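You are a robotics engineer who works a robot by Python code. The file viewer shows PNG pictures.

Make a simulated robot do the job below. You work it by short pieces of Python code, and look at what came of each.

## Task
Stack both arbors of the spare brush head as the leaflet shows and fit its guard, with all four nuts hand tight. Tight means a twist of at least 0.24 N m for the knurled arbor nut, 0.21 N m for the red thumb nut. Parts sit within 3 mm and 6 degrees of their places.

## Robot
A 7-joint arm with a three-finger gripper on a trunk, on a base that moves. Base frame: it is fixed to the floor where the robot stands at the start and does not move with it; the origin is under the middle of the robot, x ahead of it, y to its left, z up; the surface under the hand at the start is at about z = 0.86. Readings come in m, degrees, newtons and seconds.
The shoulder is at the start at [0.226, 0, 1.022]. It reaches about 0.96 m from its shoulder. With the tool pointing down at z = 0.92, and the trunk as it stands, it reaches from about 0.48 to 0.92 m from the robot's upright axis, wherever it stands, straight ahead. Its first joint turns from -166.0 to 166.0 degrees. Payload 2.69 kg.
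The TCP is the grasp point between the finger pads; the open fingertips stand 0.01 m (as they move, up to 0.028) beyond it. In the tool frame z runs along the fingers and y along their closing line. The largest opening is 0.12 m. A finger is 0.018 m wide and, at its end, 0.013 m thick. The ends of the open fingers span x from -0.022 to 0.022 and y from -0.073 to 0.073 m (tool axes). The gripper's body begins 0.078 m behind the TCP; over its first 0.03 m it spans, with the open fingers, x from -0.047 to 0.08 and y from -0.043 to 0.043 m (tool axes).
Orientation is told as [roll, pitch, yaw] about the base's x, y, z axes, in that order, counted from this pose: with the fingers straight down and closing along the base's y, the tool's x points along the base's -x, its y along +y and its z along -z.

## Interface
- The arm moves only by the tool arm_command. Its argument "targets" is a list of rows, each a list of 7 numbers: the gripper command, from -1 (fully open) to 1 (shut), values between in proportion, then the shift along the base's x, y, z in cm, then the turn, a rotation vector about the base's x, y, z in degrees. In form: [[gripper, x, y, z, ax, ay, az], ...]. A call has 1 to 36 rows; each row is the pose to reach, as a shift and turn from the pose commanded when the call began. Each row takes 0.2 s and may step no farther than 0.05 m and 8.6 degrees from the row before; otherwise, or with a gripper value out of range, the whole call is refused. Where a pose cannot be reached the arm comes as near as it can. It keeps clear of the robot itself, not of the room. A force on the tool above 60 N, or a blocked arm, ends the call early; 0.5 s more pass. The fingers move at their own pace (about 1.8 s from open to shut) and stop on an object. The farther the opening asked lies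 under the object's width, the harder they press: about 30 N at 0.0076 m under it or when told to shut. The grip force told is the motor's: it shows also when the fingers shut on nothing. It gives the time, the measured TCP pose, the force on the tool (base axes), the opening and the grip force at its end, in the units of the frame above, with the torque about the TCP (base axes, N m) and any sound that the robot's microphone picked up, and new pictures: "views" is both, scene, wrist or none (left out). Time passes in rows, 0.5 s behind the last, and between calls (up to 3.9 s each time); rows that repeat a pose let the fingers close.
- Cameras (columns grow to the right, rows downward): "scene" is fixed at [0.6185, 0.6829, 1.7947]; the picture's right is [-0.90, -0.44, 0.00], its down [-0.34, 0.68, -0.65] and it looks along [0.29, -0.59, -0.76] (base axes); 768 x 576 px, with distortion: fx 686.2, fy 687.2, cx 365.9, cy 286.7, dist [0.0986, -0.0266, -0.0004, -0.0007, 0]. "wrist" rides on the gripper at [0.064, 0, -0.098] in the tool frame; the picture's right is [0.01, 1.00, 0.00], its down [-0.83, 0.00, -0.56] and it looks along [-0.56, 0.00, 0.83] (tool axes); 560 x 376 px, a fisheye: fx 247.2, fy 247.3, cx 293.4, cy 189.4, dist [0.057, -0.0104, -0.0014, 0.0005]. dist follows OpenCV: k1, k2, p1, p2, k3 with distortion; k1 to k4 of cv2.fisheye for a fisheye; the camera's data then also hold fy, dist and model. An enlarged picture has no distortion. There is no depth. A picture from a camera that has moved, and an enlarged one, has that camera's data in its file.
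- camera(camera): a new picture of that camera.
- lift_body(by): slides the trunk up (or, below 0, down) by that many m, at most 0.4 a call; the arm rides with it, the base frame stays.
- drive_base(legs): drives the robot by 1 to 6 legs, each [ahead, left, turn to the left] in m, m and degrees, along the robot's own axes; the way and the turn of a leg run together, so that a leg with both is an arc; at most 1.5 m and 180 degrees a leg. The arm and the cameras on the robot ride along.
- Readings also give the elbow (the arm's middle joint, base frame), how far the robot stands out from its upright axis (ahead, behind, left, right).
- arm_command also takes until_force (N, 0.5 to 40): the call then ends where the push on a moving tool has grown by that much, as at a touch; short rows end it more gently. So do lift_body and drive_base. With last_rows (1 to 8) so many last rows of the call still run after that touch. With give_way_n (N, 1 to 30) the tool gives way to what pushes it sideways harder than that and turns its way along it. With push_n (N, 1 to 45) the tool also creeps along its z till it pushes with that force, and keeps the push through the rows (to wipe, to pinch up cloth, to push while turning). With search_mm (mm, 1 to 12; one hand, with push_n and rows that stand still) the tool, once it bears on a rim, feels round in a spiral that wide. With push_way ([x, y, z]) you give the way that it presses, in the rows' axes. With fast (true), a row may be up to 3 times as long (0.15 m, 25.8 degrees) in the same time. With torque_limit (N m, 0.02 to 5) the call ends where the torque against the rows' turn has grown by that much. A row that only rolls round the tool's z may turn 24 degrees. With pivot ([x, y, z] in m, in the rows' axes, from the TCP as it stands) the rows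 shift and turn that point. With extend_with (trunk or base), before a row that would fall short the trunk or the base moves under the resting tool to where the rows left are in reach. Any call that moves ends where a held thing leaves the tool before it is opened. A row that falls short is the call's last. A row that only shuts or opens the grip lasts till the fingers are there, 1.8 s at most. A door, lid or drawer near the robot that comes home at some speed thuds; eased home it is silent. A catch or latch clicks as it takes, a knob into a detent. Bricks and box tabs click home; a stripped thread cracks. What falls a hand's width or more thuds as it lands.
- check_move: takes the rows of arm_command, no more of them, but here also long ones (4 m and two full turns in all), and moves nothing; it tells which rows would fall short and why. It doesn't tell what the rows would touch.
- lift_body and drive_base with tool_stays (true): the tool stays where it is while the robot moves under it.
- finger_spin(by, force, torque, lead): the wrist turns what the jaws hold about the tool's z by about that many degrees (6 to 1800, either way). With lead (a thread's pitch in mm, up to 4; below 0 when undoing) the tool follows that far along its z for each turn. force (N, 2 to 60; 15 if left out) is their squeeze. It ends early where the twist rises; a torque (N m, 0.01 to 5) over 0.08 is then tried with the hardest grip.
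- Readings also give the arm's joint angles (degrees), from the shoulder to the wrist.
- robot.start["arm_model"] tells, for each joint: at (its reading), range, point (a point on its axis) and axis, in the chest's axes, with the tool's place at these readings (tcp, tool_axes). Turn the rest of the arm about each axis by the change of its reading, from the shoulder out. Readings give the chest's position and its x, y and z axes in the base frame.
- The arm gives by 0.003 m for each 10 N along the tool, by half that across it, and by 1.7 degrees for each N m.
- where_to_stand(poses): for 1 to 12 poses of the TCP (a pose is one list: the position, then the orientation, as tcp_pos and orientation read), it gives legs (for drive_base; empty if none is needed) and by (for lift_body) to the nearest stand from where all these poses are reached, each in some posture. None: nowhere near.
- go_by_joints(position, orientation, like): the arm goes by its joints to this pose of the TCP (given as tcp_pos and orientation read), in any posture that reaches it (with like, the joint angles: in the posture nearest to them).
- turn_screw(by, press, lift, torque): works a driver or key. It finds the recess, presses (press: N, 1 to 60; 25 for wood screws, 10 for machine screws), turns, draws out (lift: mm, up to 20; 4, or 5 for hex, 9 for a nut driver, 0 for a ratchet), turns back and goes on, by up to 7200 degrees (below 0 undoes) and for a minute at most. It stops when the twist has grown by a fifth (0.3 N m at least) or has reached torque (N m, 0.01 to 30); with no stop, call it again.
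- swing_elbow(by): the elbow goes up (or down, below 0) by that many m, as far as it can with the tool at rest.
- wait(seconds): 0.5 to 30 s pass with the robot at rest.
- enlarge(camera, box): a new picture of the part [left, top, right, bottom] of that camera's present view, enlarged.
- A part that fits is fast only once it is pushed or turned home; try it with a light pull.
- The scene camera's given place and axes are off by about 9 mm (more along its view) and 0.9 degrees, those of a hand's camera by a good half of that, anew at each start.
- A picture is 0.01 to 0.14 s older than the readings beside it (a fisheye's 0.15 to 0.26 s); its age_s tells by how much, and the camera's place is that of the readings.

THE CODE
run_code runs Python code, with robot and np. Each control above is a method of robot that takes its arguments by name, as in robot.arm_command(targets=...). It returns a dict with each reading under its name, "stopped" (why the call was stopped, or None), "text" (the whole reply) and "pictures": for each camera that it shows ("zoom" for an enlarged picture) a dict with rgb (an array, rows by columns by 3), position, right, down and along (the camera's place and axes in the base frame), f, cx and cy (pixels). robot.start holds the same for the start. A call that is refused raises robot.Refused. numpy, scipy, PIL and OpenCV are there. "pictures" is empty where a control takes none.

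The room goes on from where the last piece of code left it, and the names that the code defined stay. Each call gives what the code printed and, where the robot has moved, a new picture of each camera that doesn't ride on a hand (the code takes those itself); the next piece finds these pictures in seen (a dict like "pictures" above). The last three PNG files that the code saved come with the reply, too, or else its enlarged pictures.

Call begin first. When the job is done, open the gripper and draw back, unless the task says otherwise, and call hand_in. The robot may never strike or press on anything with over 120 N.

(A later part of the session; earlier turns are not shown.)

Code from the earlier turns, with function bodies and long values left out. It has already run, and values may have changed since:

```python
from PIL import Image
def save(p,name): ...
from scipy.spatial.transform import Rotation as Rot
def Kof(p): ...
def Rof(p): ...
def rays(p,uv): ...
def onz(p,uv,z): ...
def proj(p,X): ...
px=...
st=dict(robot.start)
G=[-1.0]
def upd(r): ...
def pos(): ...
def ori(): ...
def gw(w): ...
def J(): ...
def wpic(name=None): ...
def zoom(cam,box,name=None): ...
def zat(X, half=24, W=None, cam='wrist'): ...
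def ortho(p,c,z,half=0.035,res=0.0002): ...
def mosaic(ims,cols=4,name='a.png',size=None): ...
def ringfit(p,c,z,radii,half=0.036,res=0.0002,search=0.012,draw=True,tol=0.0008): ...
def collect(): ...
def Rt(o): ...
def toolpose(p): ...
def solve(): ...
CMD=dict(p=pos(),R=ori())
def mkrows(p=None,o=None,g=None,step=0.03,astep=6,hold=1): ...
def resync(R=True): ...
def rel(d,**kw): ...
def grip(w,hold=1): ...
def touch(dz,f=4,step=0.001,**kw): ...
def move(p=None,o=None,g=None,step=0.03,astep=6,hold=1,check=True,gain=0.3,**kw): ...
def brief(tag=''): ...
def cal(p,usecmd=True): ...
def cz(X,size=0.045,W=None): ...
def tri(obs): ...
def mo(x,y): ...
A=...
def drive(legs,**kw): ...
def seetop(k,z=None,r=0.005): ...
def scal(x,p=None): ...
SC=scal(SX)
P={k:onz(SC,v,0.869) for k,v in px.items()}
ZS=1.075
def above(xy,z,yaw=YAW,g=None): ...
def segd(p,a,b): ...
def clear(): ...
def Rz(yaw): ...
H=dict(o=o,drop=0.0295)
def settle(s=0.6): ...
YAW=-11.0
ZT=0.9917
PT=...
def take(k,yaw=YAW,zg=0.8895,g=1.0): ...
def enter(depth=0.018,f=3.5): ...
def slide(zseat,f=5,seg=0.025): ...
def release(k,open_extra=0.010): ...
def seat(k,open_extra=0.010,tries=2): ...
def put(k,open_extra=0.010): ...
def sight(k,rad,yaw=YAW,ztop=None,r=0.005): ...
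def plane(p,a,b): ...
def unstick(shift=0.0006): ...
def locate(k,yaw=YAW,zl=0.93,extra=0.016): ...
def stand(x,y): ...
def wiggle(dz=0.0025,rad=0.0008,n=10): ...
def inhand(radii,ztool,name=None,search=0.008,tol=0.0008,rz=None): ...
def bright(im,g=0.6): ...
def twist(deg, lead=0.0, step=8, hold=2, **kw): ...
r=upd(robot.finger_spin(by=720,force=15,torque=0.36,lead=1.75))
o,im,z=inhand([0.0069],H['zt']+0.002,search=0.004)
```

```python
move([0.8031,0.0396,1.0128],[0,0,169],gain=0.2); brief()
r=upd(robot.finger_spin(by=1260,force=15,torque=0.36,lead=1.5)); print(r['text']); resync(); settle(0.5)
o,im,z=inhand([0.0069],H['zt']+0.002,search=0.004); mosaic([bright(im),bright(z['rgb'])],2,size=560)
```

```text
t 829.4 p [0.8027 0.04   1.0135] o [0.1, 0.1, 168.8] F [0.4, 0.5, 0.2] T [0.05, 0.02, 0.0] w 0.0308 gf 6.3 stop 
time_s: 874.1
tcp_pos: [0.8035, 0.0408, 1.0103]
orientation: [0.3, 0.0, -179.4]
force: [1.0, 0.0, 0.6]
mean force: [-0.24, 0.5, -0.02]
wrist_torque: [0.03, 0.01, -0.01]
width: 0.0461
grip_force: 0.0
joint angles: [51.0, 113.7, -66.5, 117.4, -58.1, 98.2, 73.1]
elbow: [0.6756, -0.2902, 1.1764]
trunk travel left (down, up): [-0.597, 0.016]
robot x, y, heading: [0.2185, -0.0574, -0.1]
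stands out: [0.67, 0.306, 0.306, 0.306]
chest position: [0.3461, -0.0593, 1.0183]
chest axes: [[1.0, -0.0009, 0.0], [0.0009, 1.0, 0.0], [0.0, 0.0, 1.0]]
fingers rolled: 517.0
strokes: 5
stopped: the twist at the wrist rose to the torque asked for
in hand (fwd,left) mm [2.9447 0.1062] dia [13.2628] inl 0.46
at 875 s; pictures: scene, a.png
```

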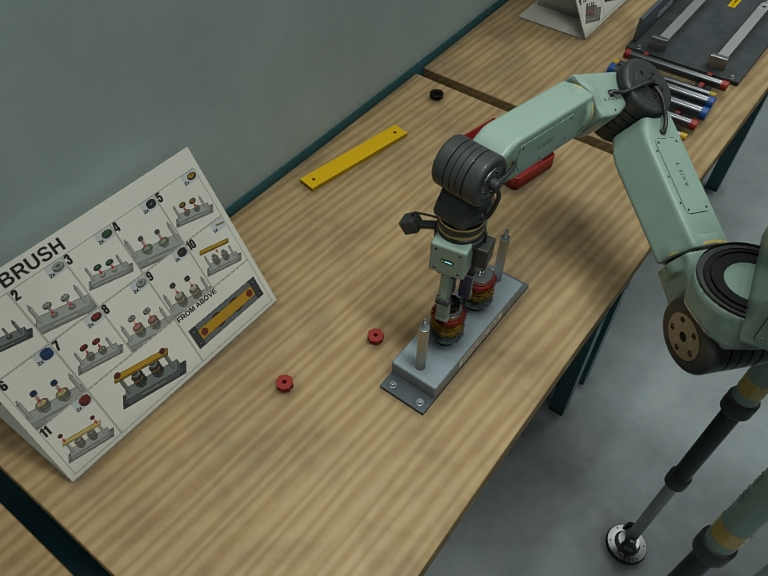

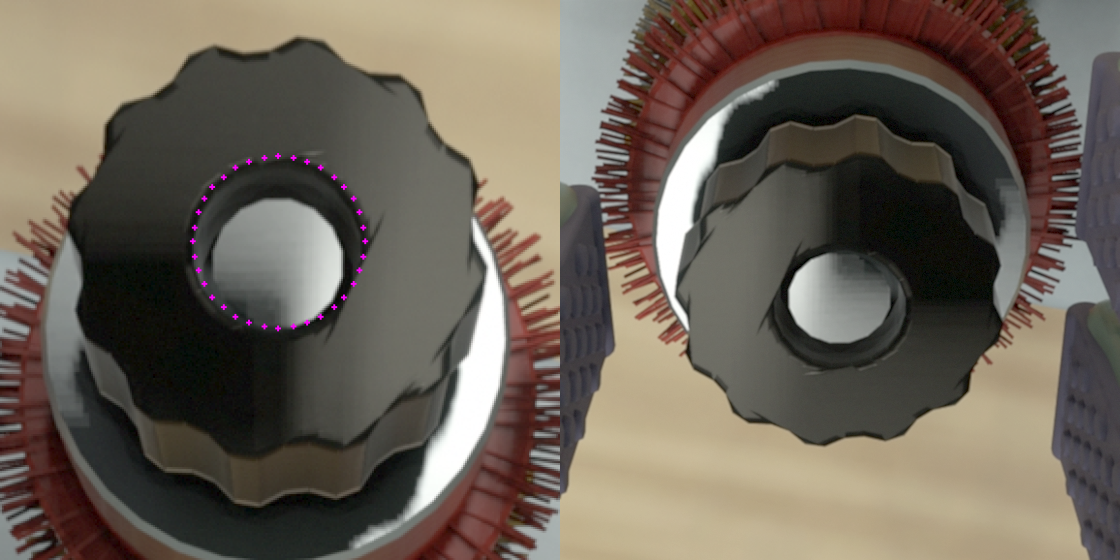

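```python
G[0]=gw(st['width'])
def verify(target,maxdeg=14,wopen=0.044):
    settle(0.5); o,im0,z0=inhand([0.0069],H['zt']+0.002,search=0.004)
    G[0]=1.0; upd(robot.arm_command(targets=[[1.0,0,0,0,0,0,0]]*3)); settle(1); brief('grip')
    for i in range(2):
        F=np.array(st['force'])
        if np.linalg.norm(F[:2])>1.5: rel([*(F[:2]*0.00015),0],gain=0,hold=0); settle(1); brief('centre')
    T0=st['wrist_torque'][2]; tot=0; y0=st['orientation'][2]
    while tot<maxdeg:
        upd(robot.arm_command(targets=[[1.0,0,0,0,0,0,-1.0]]*4)); tot+=1; CMD['R']=Rot.from_euler('z',-1,degrees=True)*CMD['R']
        print(tot,'yaw',st['orientation'][2],'Tz',st['wrist_torque'][2],'F',st['force'],[l for l in st['text'].split('\n') if 'sound' in l or 'heard' in l])
        if st['wrist_torque'][2]>=target: break
    settle(1); print('held Tz',st['wrist_torque'][2])
    grip(wopen,1); twist(-tot,0); settle(0.5); o,im1,z1=inhand([0.0069],H['zt']+0.002,search=0.004)
    mosaic([bright(z0['rgb']),bright(z1['rgb'])],2,size=560)
verify(0.33)
```

```text
in hand (fwd,left) mm [2.951  0.0909] dia [13.2581] inl 0.47
grip t 877.5 p [0.8035 0.0409 1.0103] o [0.3, -0.1, -179.3] F [-0.2, 0.0, 0.1] T [-0.07, -0.01, 0.01] w 0.0311 gf 30.0 stop 
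1 yaw -179.9 Tz 0.27 F [1.2, -0.3, -0.6] []
2 yaw 179.2 Tz 0.32 F [0.1, 0.0, 0.9] []
3 yaw 177.8 Tz 0.08 F [0.1, -0.4, -0.1] []
4 yaw 177.0 Tz 0.14 F [-1.8, 0.5, -0.3] []
5 yaw 175.9 Tz 0.15 F [0.0, 1.0, -0.5] []
6 yaw 175.4 Tz 0.19 F [-1.2, 2.9, 0.4] []
7 yaw 174.3 Tz 0.24 F [-2.8, 1.7, 1.2] []
8 yaw 173.3 Tz 0.24 F [-2.5, 1.3, 0.0] []
9 yaw 172.1 Tz 0.24 F [-1.2, 2.4, 0.2] []
10 yaw 171.3 Tz 0.2 F [-3.8, 1.7, 0.2] []
11 yaw 170.1 Tz 0.23 F [-2.7, 2.7, 0.9] []
12 yaw 169.1 Tz 0.24 F [-0.8, 2.3, -0.4] []
13 yaw 168.1 Tz 0.23 F [-1.0, 2.8, 0.2] []
14 yaw 167.2 Tz 0.25 F [-1.4, 2.8, -0.3] []
held Tz 0.22
twist t 893.0 p [0.8039 0.0388 1.0102] o [0.0, 0.1, -179.1] F [-0.8, 0.4, -1.0] T [0.0, 0.0, -0.02] w 0.0442 gf 0.1 stop 
in hand (fwd,left) mm [3.3628 0.0323] dia [13.2855] inl 0.51
at 894 s; pictures: scene, a.png
```

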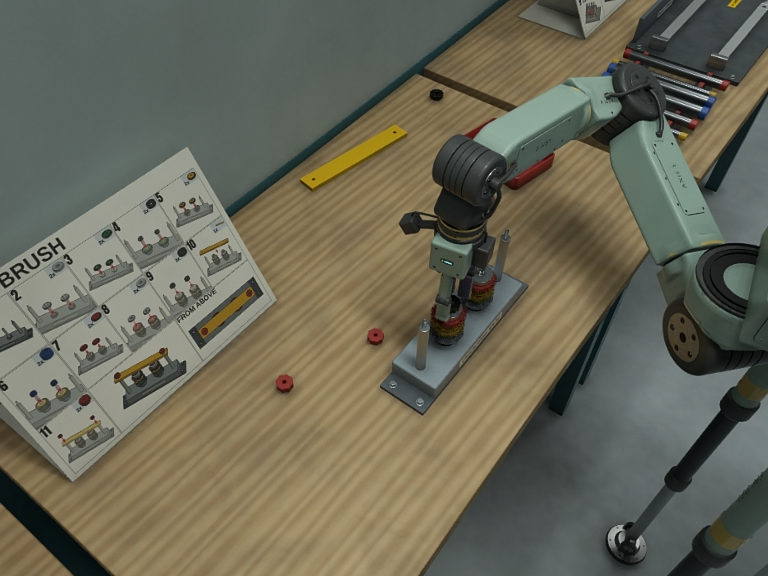

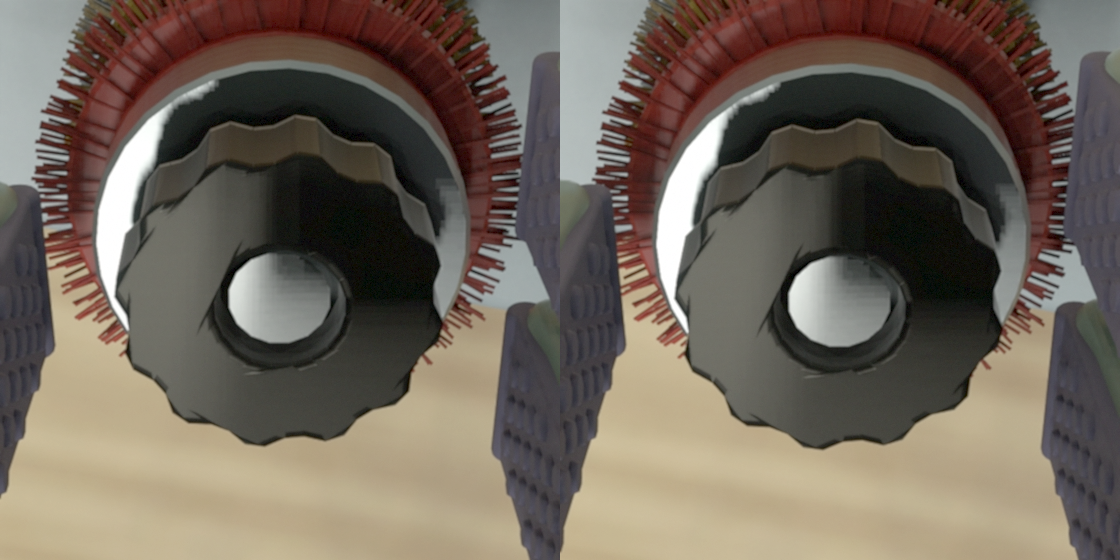

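```python
move([*CMD['p'][:2],ZS]); above([0.85,-0.2],ZS,-100); above([0.85,-0.25],ZS,-35); stand(0.35,-0.2)
PT['n']['t']=0.014
P['n1']=onz(SC,px['n1'],0.874)+[0.001,0.005,0]; print(P['n1'])
above(P['n1'],0.935,-35,g=gw(0.048)); settle(); J(); wpic('b.png')
c=np.r_[P['n1'][:2],0.874]; z=cz(c,0.025)
C,rr,inl,im=ringfit(z,c,0.874,[0.0067],half=0.026,res=0.0001,search=0.008); print(C,rr*2,inl); Image.fromarray(bright(im)).save('a.png')
```

```text
drive t 901.5 p [ 0.9825 -0.3932  1.0752] o [0.0, 0.3, -34.8] F [0.7, -0.3, -0.3] T [-0.01, -0.03, -0.02] w 0.0442 gf 0.1 stop 
J [78.0, 110.8, -64.0, 96.1, -64.4, 111.8, -117.2] elbow [0.6798, -0.5166, 1.1622] base [0.351, -0.2029, 0.2] chest [0.4771, -0.2012, 1.0217]
[ 1.0992 -0.6156  0.874 ]
pose error [-0.0029  0.0029 -0.0016]
J [64.4, 99.5, -80.3, 51.8, -88.6, 103.2, -156.8] elbow [0.764, -0.5101, 1.0834] base [0.3514, -0.2032, 0.2] chest [0.4778, -0.202, 1.0198]
[ 1.0993 -0.6171  0.874 ] [0.0129] 0.5694444444444444
at 905 s; pictures: scene, b.png, a.png
```

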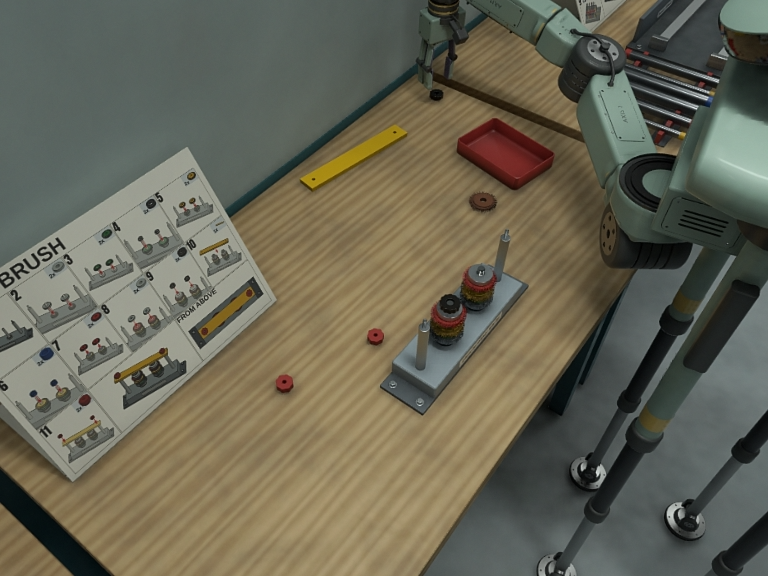

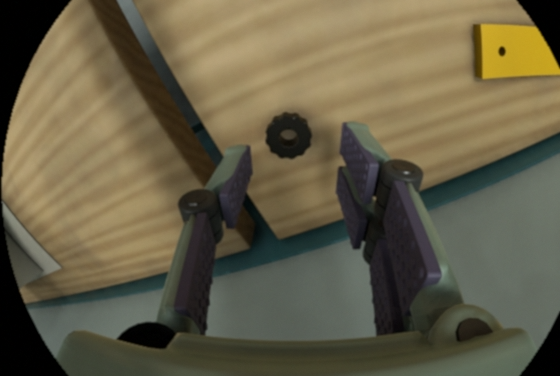

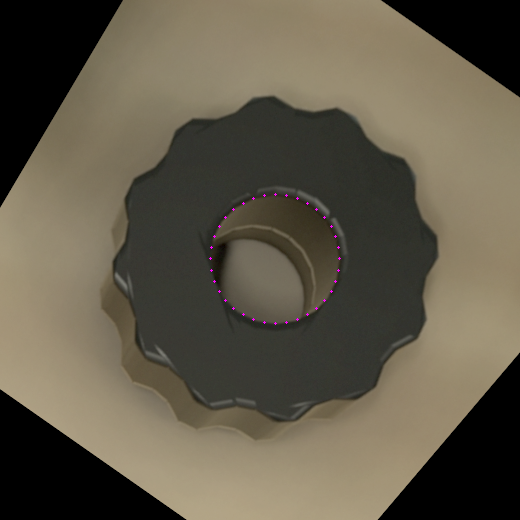

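```python
print(CMD['p'],z['T']); CMD['p']=z['T'].copy(); P['n1']=C; PT['n']['radii']=[0.0067]
im=take('n1',yaw=-35); o,im,z=inhand([0.0067],H['zt'],search=0.004); mosaic([bright(im),bright(z['rgb'])],2,size=560,name='b.png')
move([1.05,-0.58,0.98]); above([0.98,-0.25],ZS,-20); stand(0.22,-0.06)
H['o']=np.array([o[0]*0.7,o[1]])
sight('a2',0.016); r=touch(0.014,f=3.5,step=0.0007,gain=0); brief(); print('underside',CMD['p'][2]-H['drop']); settle(0.5)
o,im,z=inhand([0.0067],H['zt'],search=0.004); mosaic([bright(im),bright(z['rgb'])],2,size=560)
```

```text
[ 1.0993 -0.6147  0.9343] [ 1.1    -0.6124  0.9335]
arm axis to pins 0.212 elbow [ 0.7545 -0.5151  1.0621]
gripped t 909.0 p [ 1.0966 -0.6174  0.8908] o [0.0, -0.4, -34.8] F [0.4, 0.0, -0.4] T [0.01, 0.01, 0.03] w 0.0311 gf 29.8 stop 
lifted t 910.5 p [ 1.0973 -0.6175  0.9194] o [0.1, -0.4, -34.8] F [-0.1, 0.2, -0.2] T [-0.01, 0.01, -0.02] w 0.0311 gf 29.9 stop 
in hand (fwd,left) mm [1.7429 0.5693] dia [13.1972] inl 0.51
in hand (fwd,left) mm [1.7539 0.575 ] dia [13.2145] inl 0.53
drive t 917.2 p [ 0.8492 -0.108   1.0741] o [-0.3, 0.3, -20.5] F [-0.9, 0.6, -0.4] T [-0.02, -0.06, -0.01] w 0.0306 gf 29.9 stop 
J [67.4, 116.1, -64.2, 104.3, -57.0, 106.0, -112.0] elbow [0.5954, -0.3425, 1.1912] base [0.2207, -0.0589, -0.2] chest [0.3475, -0.0592, 1.0225]
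top a2 [ 0.7859 -0.0482  0.9917] d [-0.9242  0.9218] [0.0102] 0.51
Traceback (most recent call last):
  File "code67", line 5, in <module>
    sight('a2',0.016); r=touch(0.014,f=3.5,step=0.0007,gain=0); brief(); print('underside',CMD['p'][2]-H['drop']); settle(0.5)
    ~~~~~^^^^^^^^^^^^
  File "code39", line 7, in sight
    if inl<0.6 or np.linalg.norm(C[:2]-A[k])>0.003: Image.fromarray(im).save('a.png'); raise RuntimeError('top not seen')
                                                                                       ^^^^^^^^^^^^^^^^^^^^^^^^^^^^^^^^^^
RuntimeError: top not seen
at 919 s; pictures: scene, b.png, a.png
```

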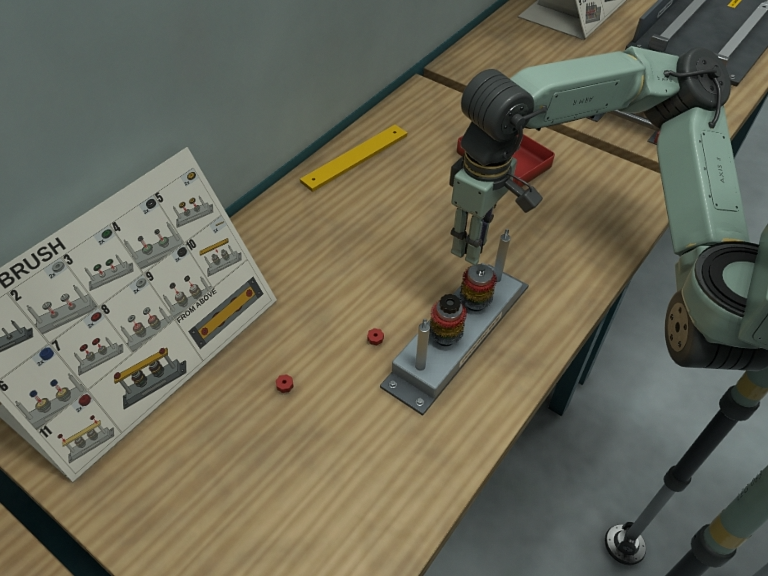

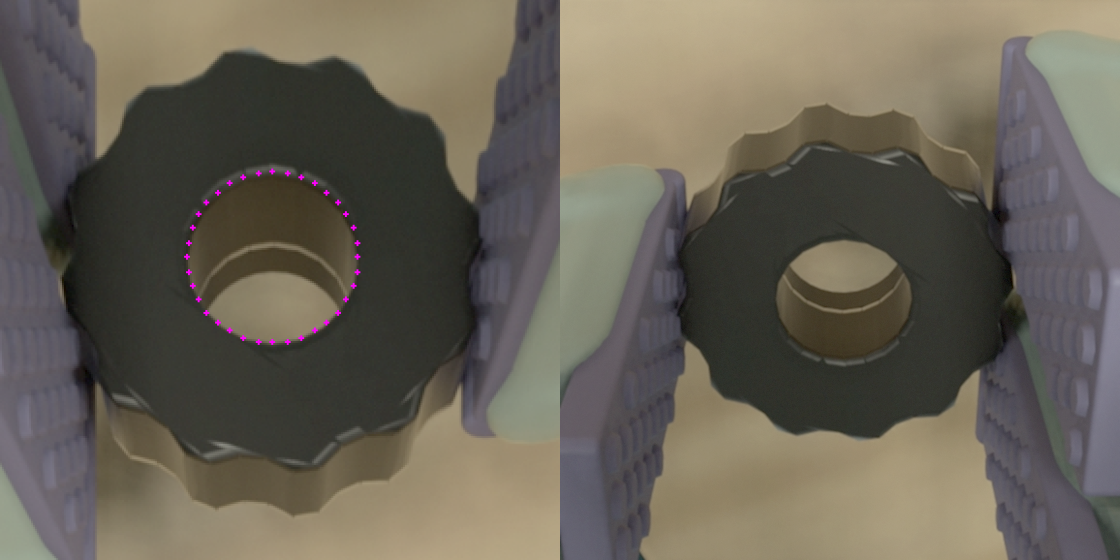

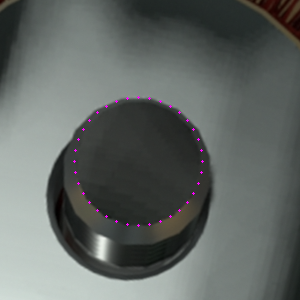

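```python
o,im,z=inhand([0.0067],H['zt'],search=0.004)
H['o']=np.array([o[0]-0.0002,o[1]])
xy=A['a2']+[0,0.0002]-Rz(YAW)@H['o']
move([*xy,ZT+H['drop']+0.004],[0,0,YAW],step=0.01,gain=0.15); brief('over')
r=touch(0.014,f=3.5,step=0.0007,gain=0); brief(); print('underside',CMD['p'][2]-H['drop']); settle(0.5)
rel([0,0,-0.0015],gain=0,hold=0,step=0.001); settle(1); brief()
o,im,z=inhand([0.0067],H['zt'],search=0.004); mosaic([bright(im),bright(z['rgb'])],2,size=560)
```

```text
in hand (fwd,left) mm [1.5979 0.6139] dia [12.8948] inl 0.74
over t 920.4 p [ 0.7855 -0.0498  1.0256] o [0.2, 0.0, -10.8] F [0.2, -0.6, 0.2] T [-0.02, -0.04, 0.01] w 0.0306 gf 30.8 stop 
 t 925.0 p [ 0.7864 -0.0499  1.0154] o [0.2, 0.0, -10.8] F [0.4, -0.8, -0.2] T [-0.02, -0.01, 0.03] w 0.0306 gf 30.0 stop stopped in row 20: the force on the tool changed by as much 
underside 0.9850550000000001
 t 927.0 p [ 0.7864 -0.05    1.0154] o [0.3, 0.0, -10.8] F [-0.6, 2.7, 2.1] T [0.05, 0.01, -0.02] w 0.0306 gf 29.9 stop 
in hand (fwd,left) mm [2.2757 0.6146] dia [12.7189] inl 0.47
at 927 s; pictures: scene, a.png
```

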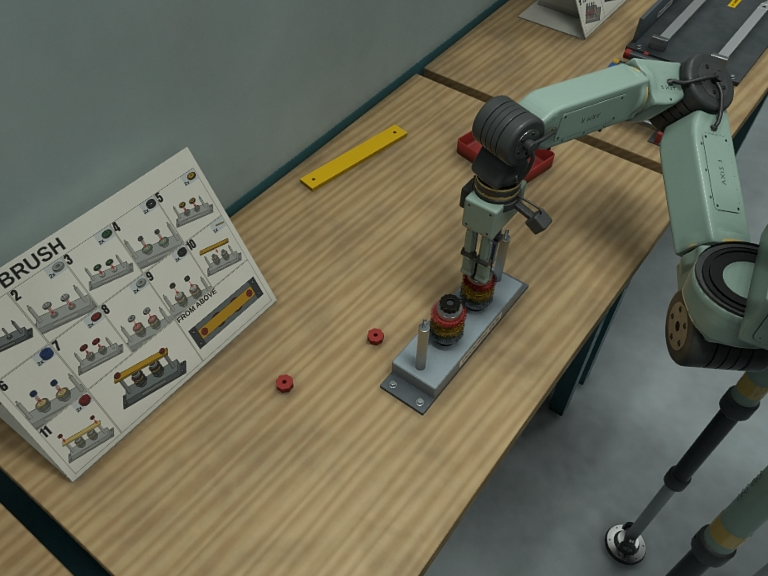

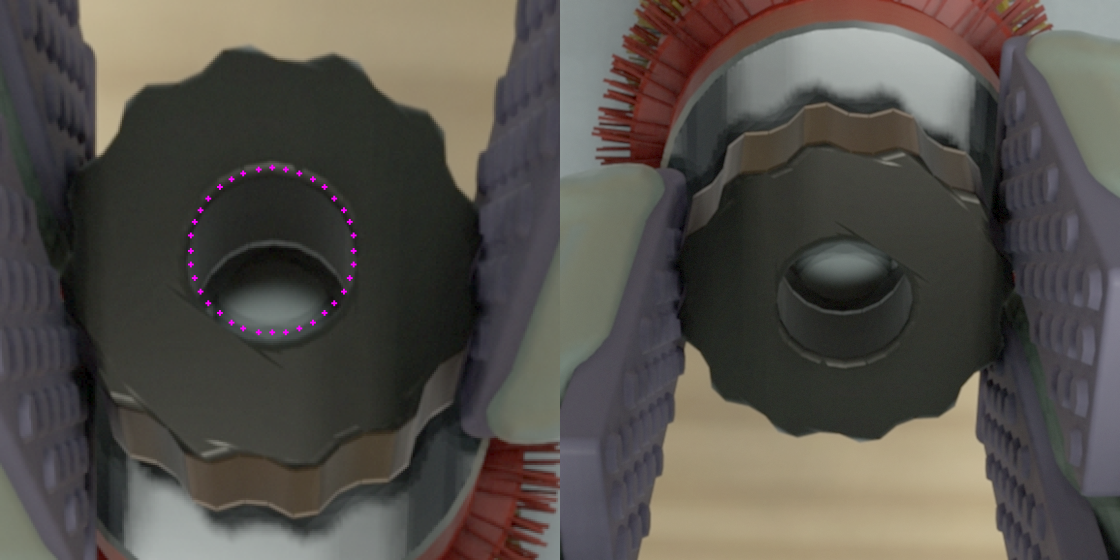

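```python
def centre(th=1.5):
    F=np.array(st['force'])
    if np.linalg.norm(F[:2])>th: rel([*(F[:2]*0.00014),0],gain=0,hold=0)
centre()
for i in range(4):
    r=twist(65,1.5,torque_limit=0.2)
    if r['stopped']: break
    centre()
print(CMD['p']); J()
rel([0,0,0.0028],gain=0,hold=0,step=0.001); settle(1); brief('pull')
rel([0,0,-0.0015],gain=0,hold=0)
o,im,z=inhand([0.0067],H['zt'],search=0.004); mosaic([bright(im),bright(z['rgb'])],2,size=560)
```

```text
twist t 929.6 p [ 0.7861 -0.0486  1.0137] o [0.1, 0.1, -76.1] F [-3.0, -0.5, 5.7] T [-0.01, 0.0, 0.02] w 0.0306 gf 30.0 stop 
twist t 932.2 p [ 0.7853 -0.0493  1.0141] o [0.1, 0.0, -141.2] F [-3.8, 1.3, 5.2] T [-0.04, 0.0, 0.03] w 0.0306 gf 30.4 stop 
twist t 934.8 p [ 0.7856 -0.0488  1.0138] o [0.0, 0.1, 153.8] F [1.4, 4.2, 1.8] T [-0.04, 0.07, 0.04] w 0.0306 gf 29.6 stop 
twist t 937.4 p [ 0.7851 -0.0483  1.0128] o [-0.2, 0.0, 88.8] F [3.2, 1.3, 2.7] T [0.01, 0.04, 0.01] w 0.0306 gf 29.6 stop 
[ 0.7849 -0.0481  1.0128]
J [69.2, 115.2, -63.6, 122.6, -54.6, 96.4, 152.5] elbow [0.5898, -0.3472, 1.1873] base [0.2203, -0.0585, -0.2] chest [0.3471, -0.0591, 1.0207]
pull t 939.5 p [ 0.7852 -0.0483  1.0129] o [0.0, 0.0, 88.9] F [-1.9, 0.2, -6.1] T [0.01, 0.03, -0.04] w 0.0306 gf 30.3 stop 
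in hand (fwd,left) mm [2.0916 0.4349] dia [13.6081] inl 0.46
at 940 s; pictures: scene, a.png
```

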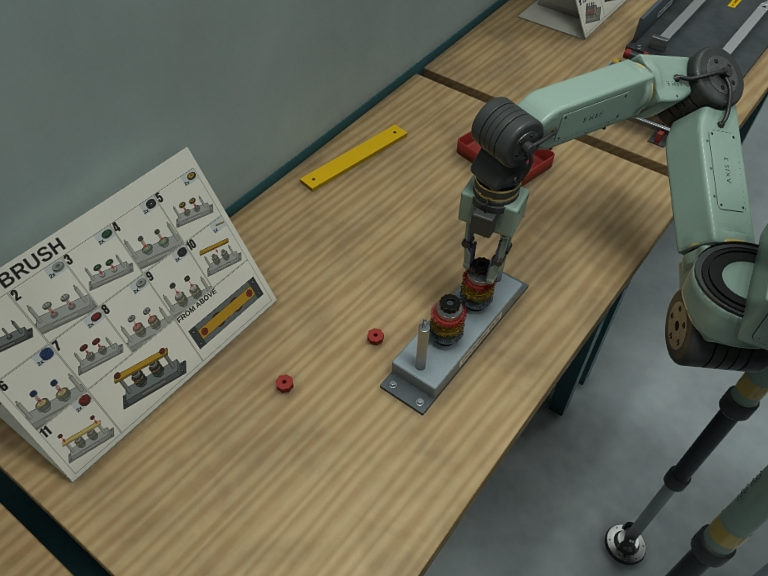

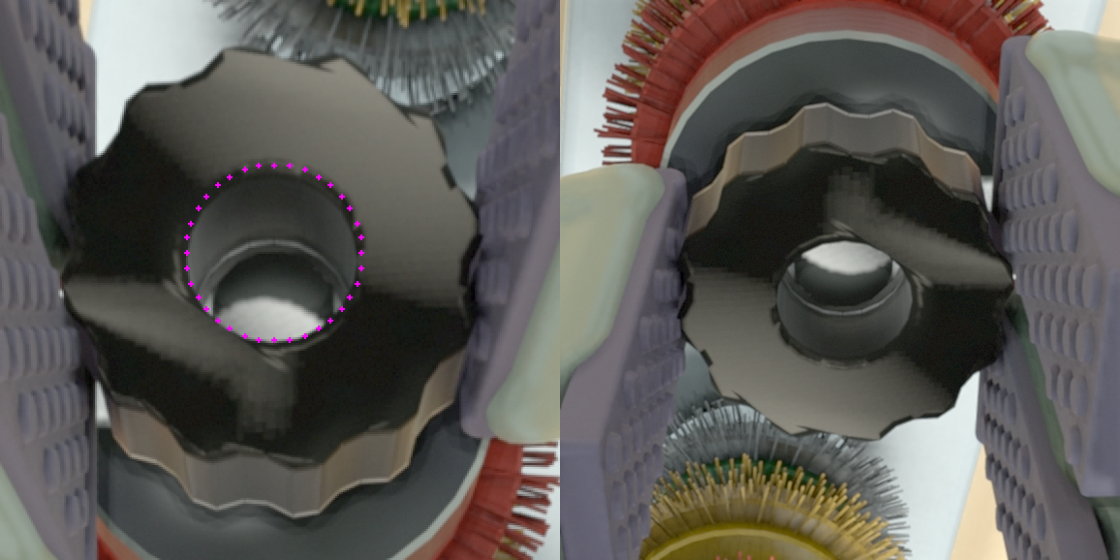

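```python
grip(0.042,1); move([0.7854,-0.0489,1.015],gain=0.2)
twist(-260,0,step=20); move([0.7854,-0.0489,1.015],[0,0,YAW],gain=0.2); brief()
grip(0.027,2); settle(1); brief()
def spin(by,torque,lead,force=15):
    r=upd(robot.finger_spin(by=by,force=force,torque=torque,lead=lead)); G[0]=gw(st['width']); CMD['p'][2]=pos()[2]
    if np.linalg.norm(CMD['p']-pos())>0.002: resync()
    CMD['R']=Rot.from_euler('z',st['orientation'][2],degrees=True); brief('spin'); print(r['text'].split('chest axes')[1].split('\n')[1:]); settle(0.5)
    return r
r=spin(1620,0.36,1.5)
o,im,z=inhand([0.0067],H['zt']+0.002,search=0.004); mosaic([bright(im),bright(z['rgb'])],2,size=560)
```

```text
twist t 944.5 p [ 0.787  -0.0501  1.0131] o [0.0, -0.1, -11.0] F [-0.2, -0.3, -0.6] T [0.0, 0.03, 0.0] w 0.0416 gf 0.0 stop 
 t 945.0 p [ 0.787  -0.0501  1.0132] o [0.0, -0.1, -11.1] F [0.1, -0.4, -0.1] T [-0.01, 0.03, 0.0] w 0.0416 gf 0.1 stop 
 t 947.2 p [ 0.7865 -0.0498  1.0131] o [-0.1, -0.2, -11.2] F [0.3, -1.0, 0.1] T [-0.05, -0.01, -0.02] w 0.0307 gf 11.5 stop 
spin t 1010.8 p [ 0.786  -0.0488  1.0101] o [-0.4, 0.1, -41.7] F [0.2, 0.5, 0.0] T [0.02, -0.01, 0.02] w 0.0468 gf 0.0 stop 
['fingers rolled: 510.0', 'strokes: 9']
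in hand (fwd,left) mm [3.2711 0.1916] dia [13.4382] inl 0.47
at 1011 s; pictures: scene, a.png
```

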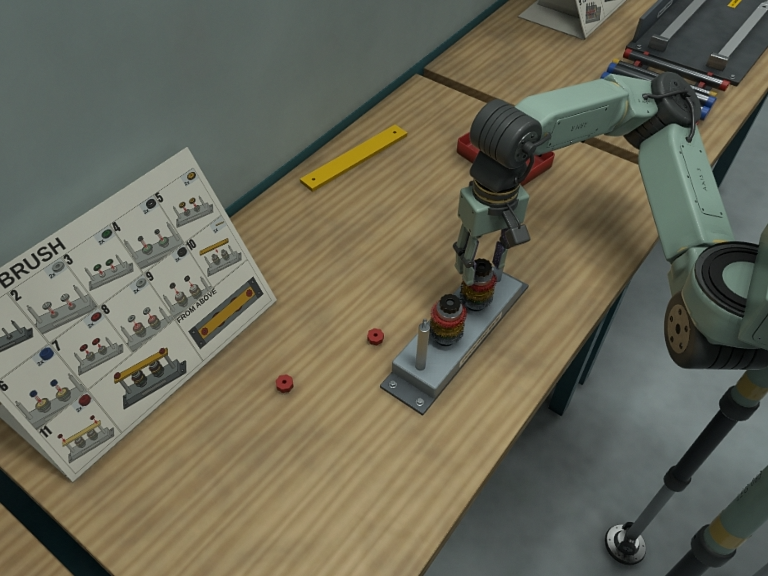

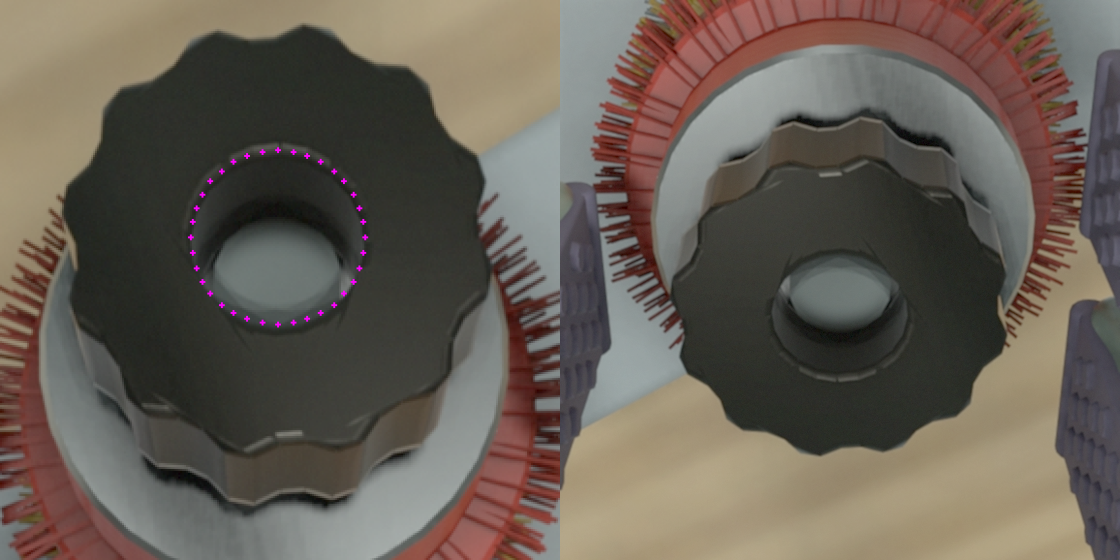

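```python
print(r['text'])
move([0.7856,-0.049,1.0135],[0,0,-42],gain=0.3); twist(60,0,step=20); move([0.7856,-0.049,1.0135],gain=0.3); brief(); J()
r=spin(1080,0.36,1.5)
o,im,z=inhand([0.0067],H['zt']+0.002,search=0.004); mosaic([bright(im),bright(z['rgb'])],2,size=560)
```

```text
time_s: 1010.8
tcp_pos: [0.786, -0.0488, 1.0101]
orientation: [-0.4, 0.1, -41.7]
force: [0.2, 0.5, 0.0]
mean force: [0.09, 0.24, -0.29]
wrist_torque: [0.02, -0.01, 0.02]
width: 0.0468
grip_force: 0.0
joint angles: [63.4, 105.3, -59.9, 122.6, -59.6, 105.9, -70.8]
elbow: [0.6299, -0.3512, 1.1351]
trunk travel left (down, up): [-0.598, 0.015]
robot x, y, heading: [0.2203, -0.0585, -0.2]
stands out: [0.613, 0.306, 0.306, 0.357]
chest position: [0.3471, -0.0591, 1.0207]
chest axes: [[1.0, -0.0031, 0.0], [0.0031, 1.0, 0.0], [0.0, 0.0, 1.0]]
fingers rolled: 510.0
strokes: 9
twist t 1013.0 p [ 0.7856 -0.0482  1.0142] o [-0.8, 0.3, -102.0] F [0.1, -1.1, 0.1] T [0.01, -0.02, -0.02] w 0.0471 gf 0.0 stop 
 t 1013.5 p [ 0.7857 -0.0484  1.0144] o [-0.8, 0.3, -101.9] F [0.1, 0.4, -0.8] T [0.04, 0.04, 0.03] w 0.0471 gf 0.1 stop 
J [67.8, 112.5, -62.5, 122.0, -55.3, 99.0, -15.6] elbow [0.6013, -0.3472, 1.17] base [0.2203, -0.0585, -0.2] chest [0.3474, -0.0594, 1.0212]
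spin t 1073.8 p [ 0.7861 -0.0486  1.0104] o [0.0, 0.9, -112.2] F [0.3, 0.1, -0.1] T [0.01, 0.0, 0.02] w 0.0475 gf 0.0 stop 
['fingers rolled: 551.0', 'strokes: 7']
in hand (fwd,left) mm [2.1358 0.6259] dia [13.7397] inl 0.51
at 1074 s; pictures: scene, a.png
```

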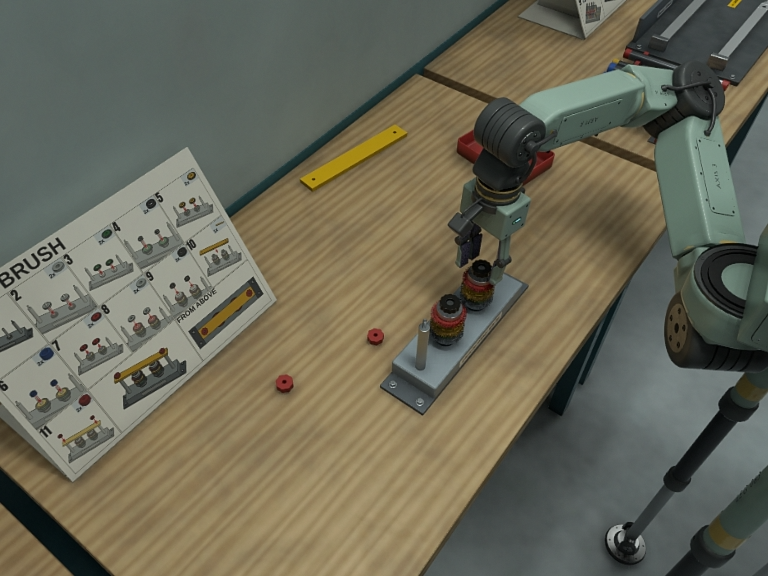

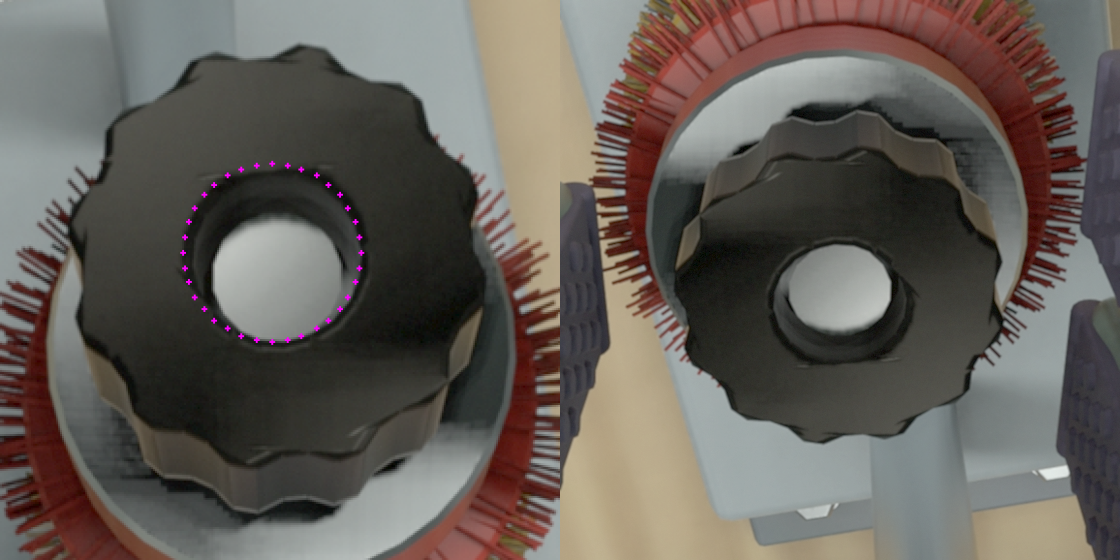

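```python
def spin(by,torque,lead,force=15):
    r=upd(robot.finger_spin(by=by,force=force,torque=torque,lead=lead)); G[0]=gw(st['width']); CMD['p'][2]=pos()[2]
    if np.linalg.norm(CMD['p']-pos())>0.002: resync()
    CMD['R']=ori(); brief('spin'); print(r['text'].split('chest axes')[1].split('\n')[1:]); settle(0.5)
    return r
CMD['R']=ori()
move([0.7856,-0.049,1.012],[0,0,-112],gain=0.3); move([0.7856,-0.049,1.012],[0,0,-120],gain=0.3); brief(); J()
r=spin(720,0.36,1.5)
o,im,z=inhand([0.0067],H['zt']+0.002,search=0.004); mosaic([bright(im),bright(z['rgb'])],2,size=560)
```

```text
t 1075.6 p [ 0.7853 -0.0489  1.0112] o [-0.1, -0.3, -120.0] F [0.6, -0.5, 0.3] T [0.02, -0.01, -0.01] w 0.0475 gf 0.1 stop 
J [67.6, 112.5, -62.3, 122.3, -55.8, 99.3, 3.0] elbow [0.6005, -0.3494, 1.1718] base [0.2203, -0.0585, -0.2] chest [0.3491, -0.0587, 1.0177]
spin t 1107.6 p [ 0.7853 -0.0485  1.0108] o [0.1, 0.6, -78.4] F [0.3, -0.3, 0.1] T [-0.03, 0.02, 0.02] w 0.0459 gf 0.0 stop it turns too hard, or the strokes slip, at about 0.30 N m
['fingers rolled: 120.0', 'strokes: 4', 'stopped: it turns too hard, or the strokes slip, at about 0.30 N m']
in hand (fwd,left) mm [1.5346 0.1939] dia [12.7175] inl 0.71
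at 1108 s; pictures: scene, a.png
```

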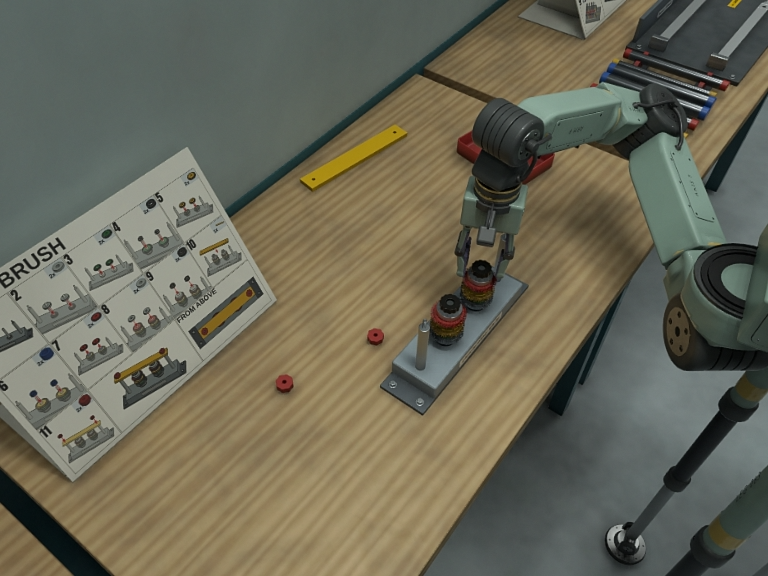

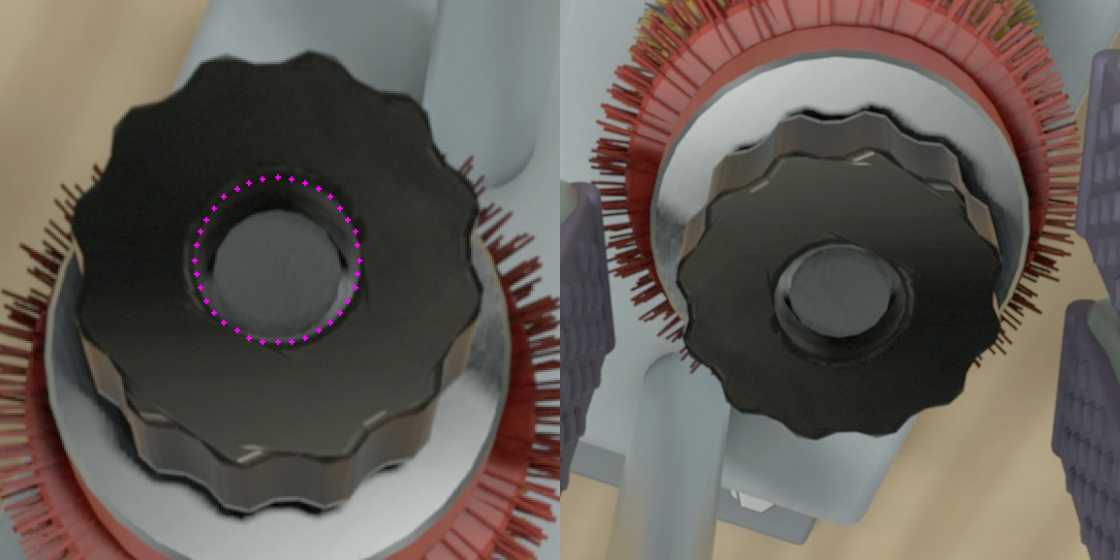

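```python
move([0.7856,-0.049,1.0105],[0,0,-80],gain=0.3); move([0.7856,-0.049,1.0105],[0,0,-80],gain=0.3)
verify(0.34,maxdeg=12)
```

```text
in hand (fwd,left) mm [1.6249 0.1494] dia [12.8371] inl 0.65
grip t 1112.2 p [ 0.7844 -0.0486  1.0112] o [-0.3, -0.1, -80.0] F [-0.2, -0.3, -0.2] T [0.06, 0.02, -0.01] w 0.0308 gf 30.0 stop 
1 yaw -80.9 Tz 0.1 F [0.7, -0.1, 0.6] []
2 yaw -81.7 Tz 0.08 F [0.2, 0.5, -0.3] []
3 yaw -82.8 Tz 0.13 F [0.5, 0.8, 0.5] []
4 yaw -83.7 Tz 0.12 F [-0.5, 0.4, -0.6] []
5 yaw -84.7 Tz 0.1 F [-1.0, 0.3, -0.4] []
6 yaw -85.6 Tz 0.11 F [-1.3, -0.5, -3.3] []
7 yaw -86.8 Tz 0.14 F [-0.6, -0.6, -0.2] []
8 yaw -87.8 Tz 0.1 F [-1.2, 0.0, -2.1] []
9 yaw -88.6 Tz 0.12 F [-0.5, -0.6, -0.5] []
10 yaw -89.7 Tz 0.1 F [-0.3, 0.4, -3.3] []
11 yaw -90.5 Tz 0.11 F [-1.3, -1.1, -3.0] []
12 yaw -91.8 Tz 0.15 F [-0.6, -0.7, -0.5] []
held Tz 0.06
twist t 1127.1 p [ 0.7845 -0.0487  1.0112] o [0.1, 0.0, -80.1] F [-0.1, 0.4, -0.5] T [-0.02, 0.0, 0.0] w 0.044 gf 0.0 stop 
in hand (fwd,left) mm [1.4302 0.0046] dia [12.7734] inl 0.68
at 1128 s; pictures: scene, a.png
```

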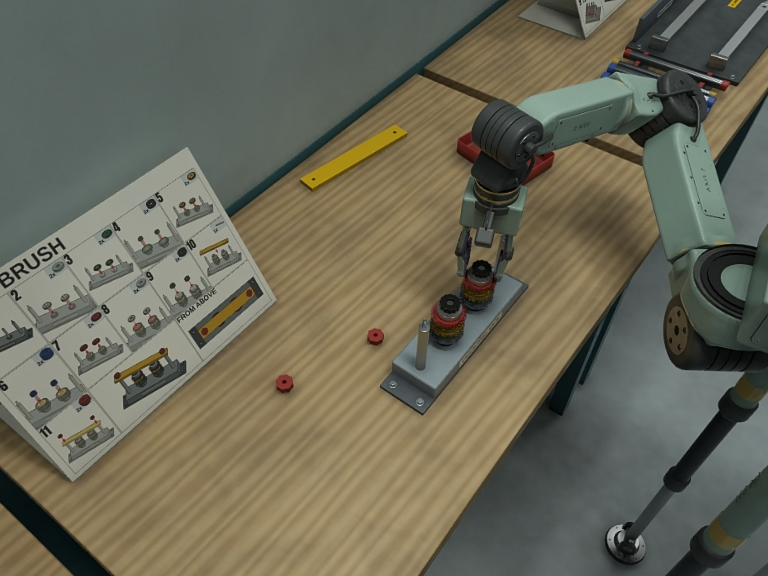

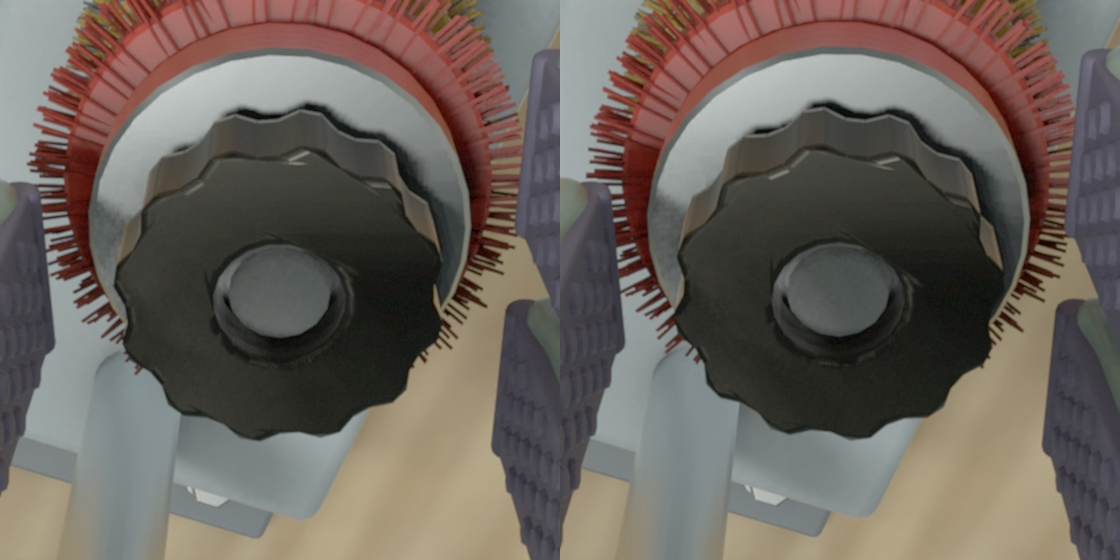

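```python
def tighten(target,maxdeg=90,step=3,wopen=0.044,lead=1.5,back=True):
    settle(0.5); o,im0,z0=inhand([0.0069],H['zt']+0.002,search=0.004)
    G[0]=1.0; upd(robot.arm_command(targets=[[1.0,0,0,0,0,0,0]]*3)); settle(1); brief('grip')
    o,im0,zg=inhand([0.0069],H['zt']+0.002,search=0.004)
    tot=0
    while tot<maxdeg:
        F=np.array(st['force']); d=np.where(np.abs(F)>1.3,F*np.array([0.00012,0.00012,0.0002]),0)
        s_=step if st['wrist_torque'][2]<0.18 else 1
        upd(robot.arm_command(targets=[[1.0,*[float(x) for x in d*100],0,0,-s_]]*4)); tot+=s_; CMD['R']=Rot.from_euler('z',-s_,degrees=True)*CMD['R']; CMD['p']=CMD['p']+d
        print(tot,'yaw',st['orientation'][2],'Tz',st['wrist_torque'][2],'F',st['force'],st['width'],[l for l in st['text'].split('\n') if 'sound' in l or 'heard' in l])
        if st['wrist_torque'][2]>=target: break
    settle(1); print('held Tz',st['wrist_torque'][2])
    o,im0,zh=inhand([0.0069],H['zt']+0.002,search=0.004)
    grip(wopen,1)
    if back: twist(-tot,0)
    settle(0.5); o,im1,z1=inhand([0.0069],H['zt']+0.002,search=0.004)
    mosaic([bright(q['rgb']) for q in (z0,z1,zg,zh)],2,size=500)
move([0.7854,-0.0488,1.0095],[0,0,-80],gain=0.3)
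tighten(0.34,maxdeg=60)
```

```text
in hand (fwd,left) mm [2.0029 0.0246] dia [12.9167] inl 0.67
grip t 1131.0 p [ 0.7849 -0.0494  1.0088] o [0.0, 0.0, -80.0] F [-1.0, -0.7, -0.7] T [-0.05, 0.03, 0.02] w 0.031 gf 29.4 stop 
in hand (fwd,left) mm [2.0549 0.6564] dia [12.9545] inl 0.69
3 yaw -82.8 Tz 0.13 F [-3.1, -0.6, -0.2] 0.031 []
6 yaw -85.8 Tz 0.14 F [-0.4, 1.2, 0.7] 0.031 []
9 yaw -88.9 Tz 0.16 F [0.6, -0.4, 0.0] 0.031 []
12 yaw -91.6 Tz 0.26 F [-2.2, 2.1, -0.2] 0.031 []
13 yaw -92.3 Tz 0.34 F [-0.2, 1.0, -0.3] 0.031 []
held Tz 0.3
in hand (fwd,left) mm [3.4469 0.3897] dia [13.7441] inl 0.44
twist t 1138.2 p [ 0.7843 -0.0478  1.0101] o [-0.1, 0.1, -79.8] F [0.4, 0.4, 0.0] T [0.01, 0.03, -0.02] w 0.0439 gf 0.1 stop 
in hand (fwd,left) mm [2.7155 0.2641] dia [12.9776] inl 0.65
at 1139 s; pictures: scene, a.png
```

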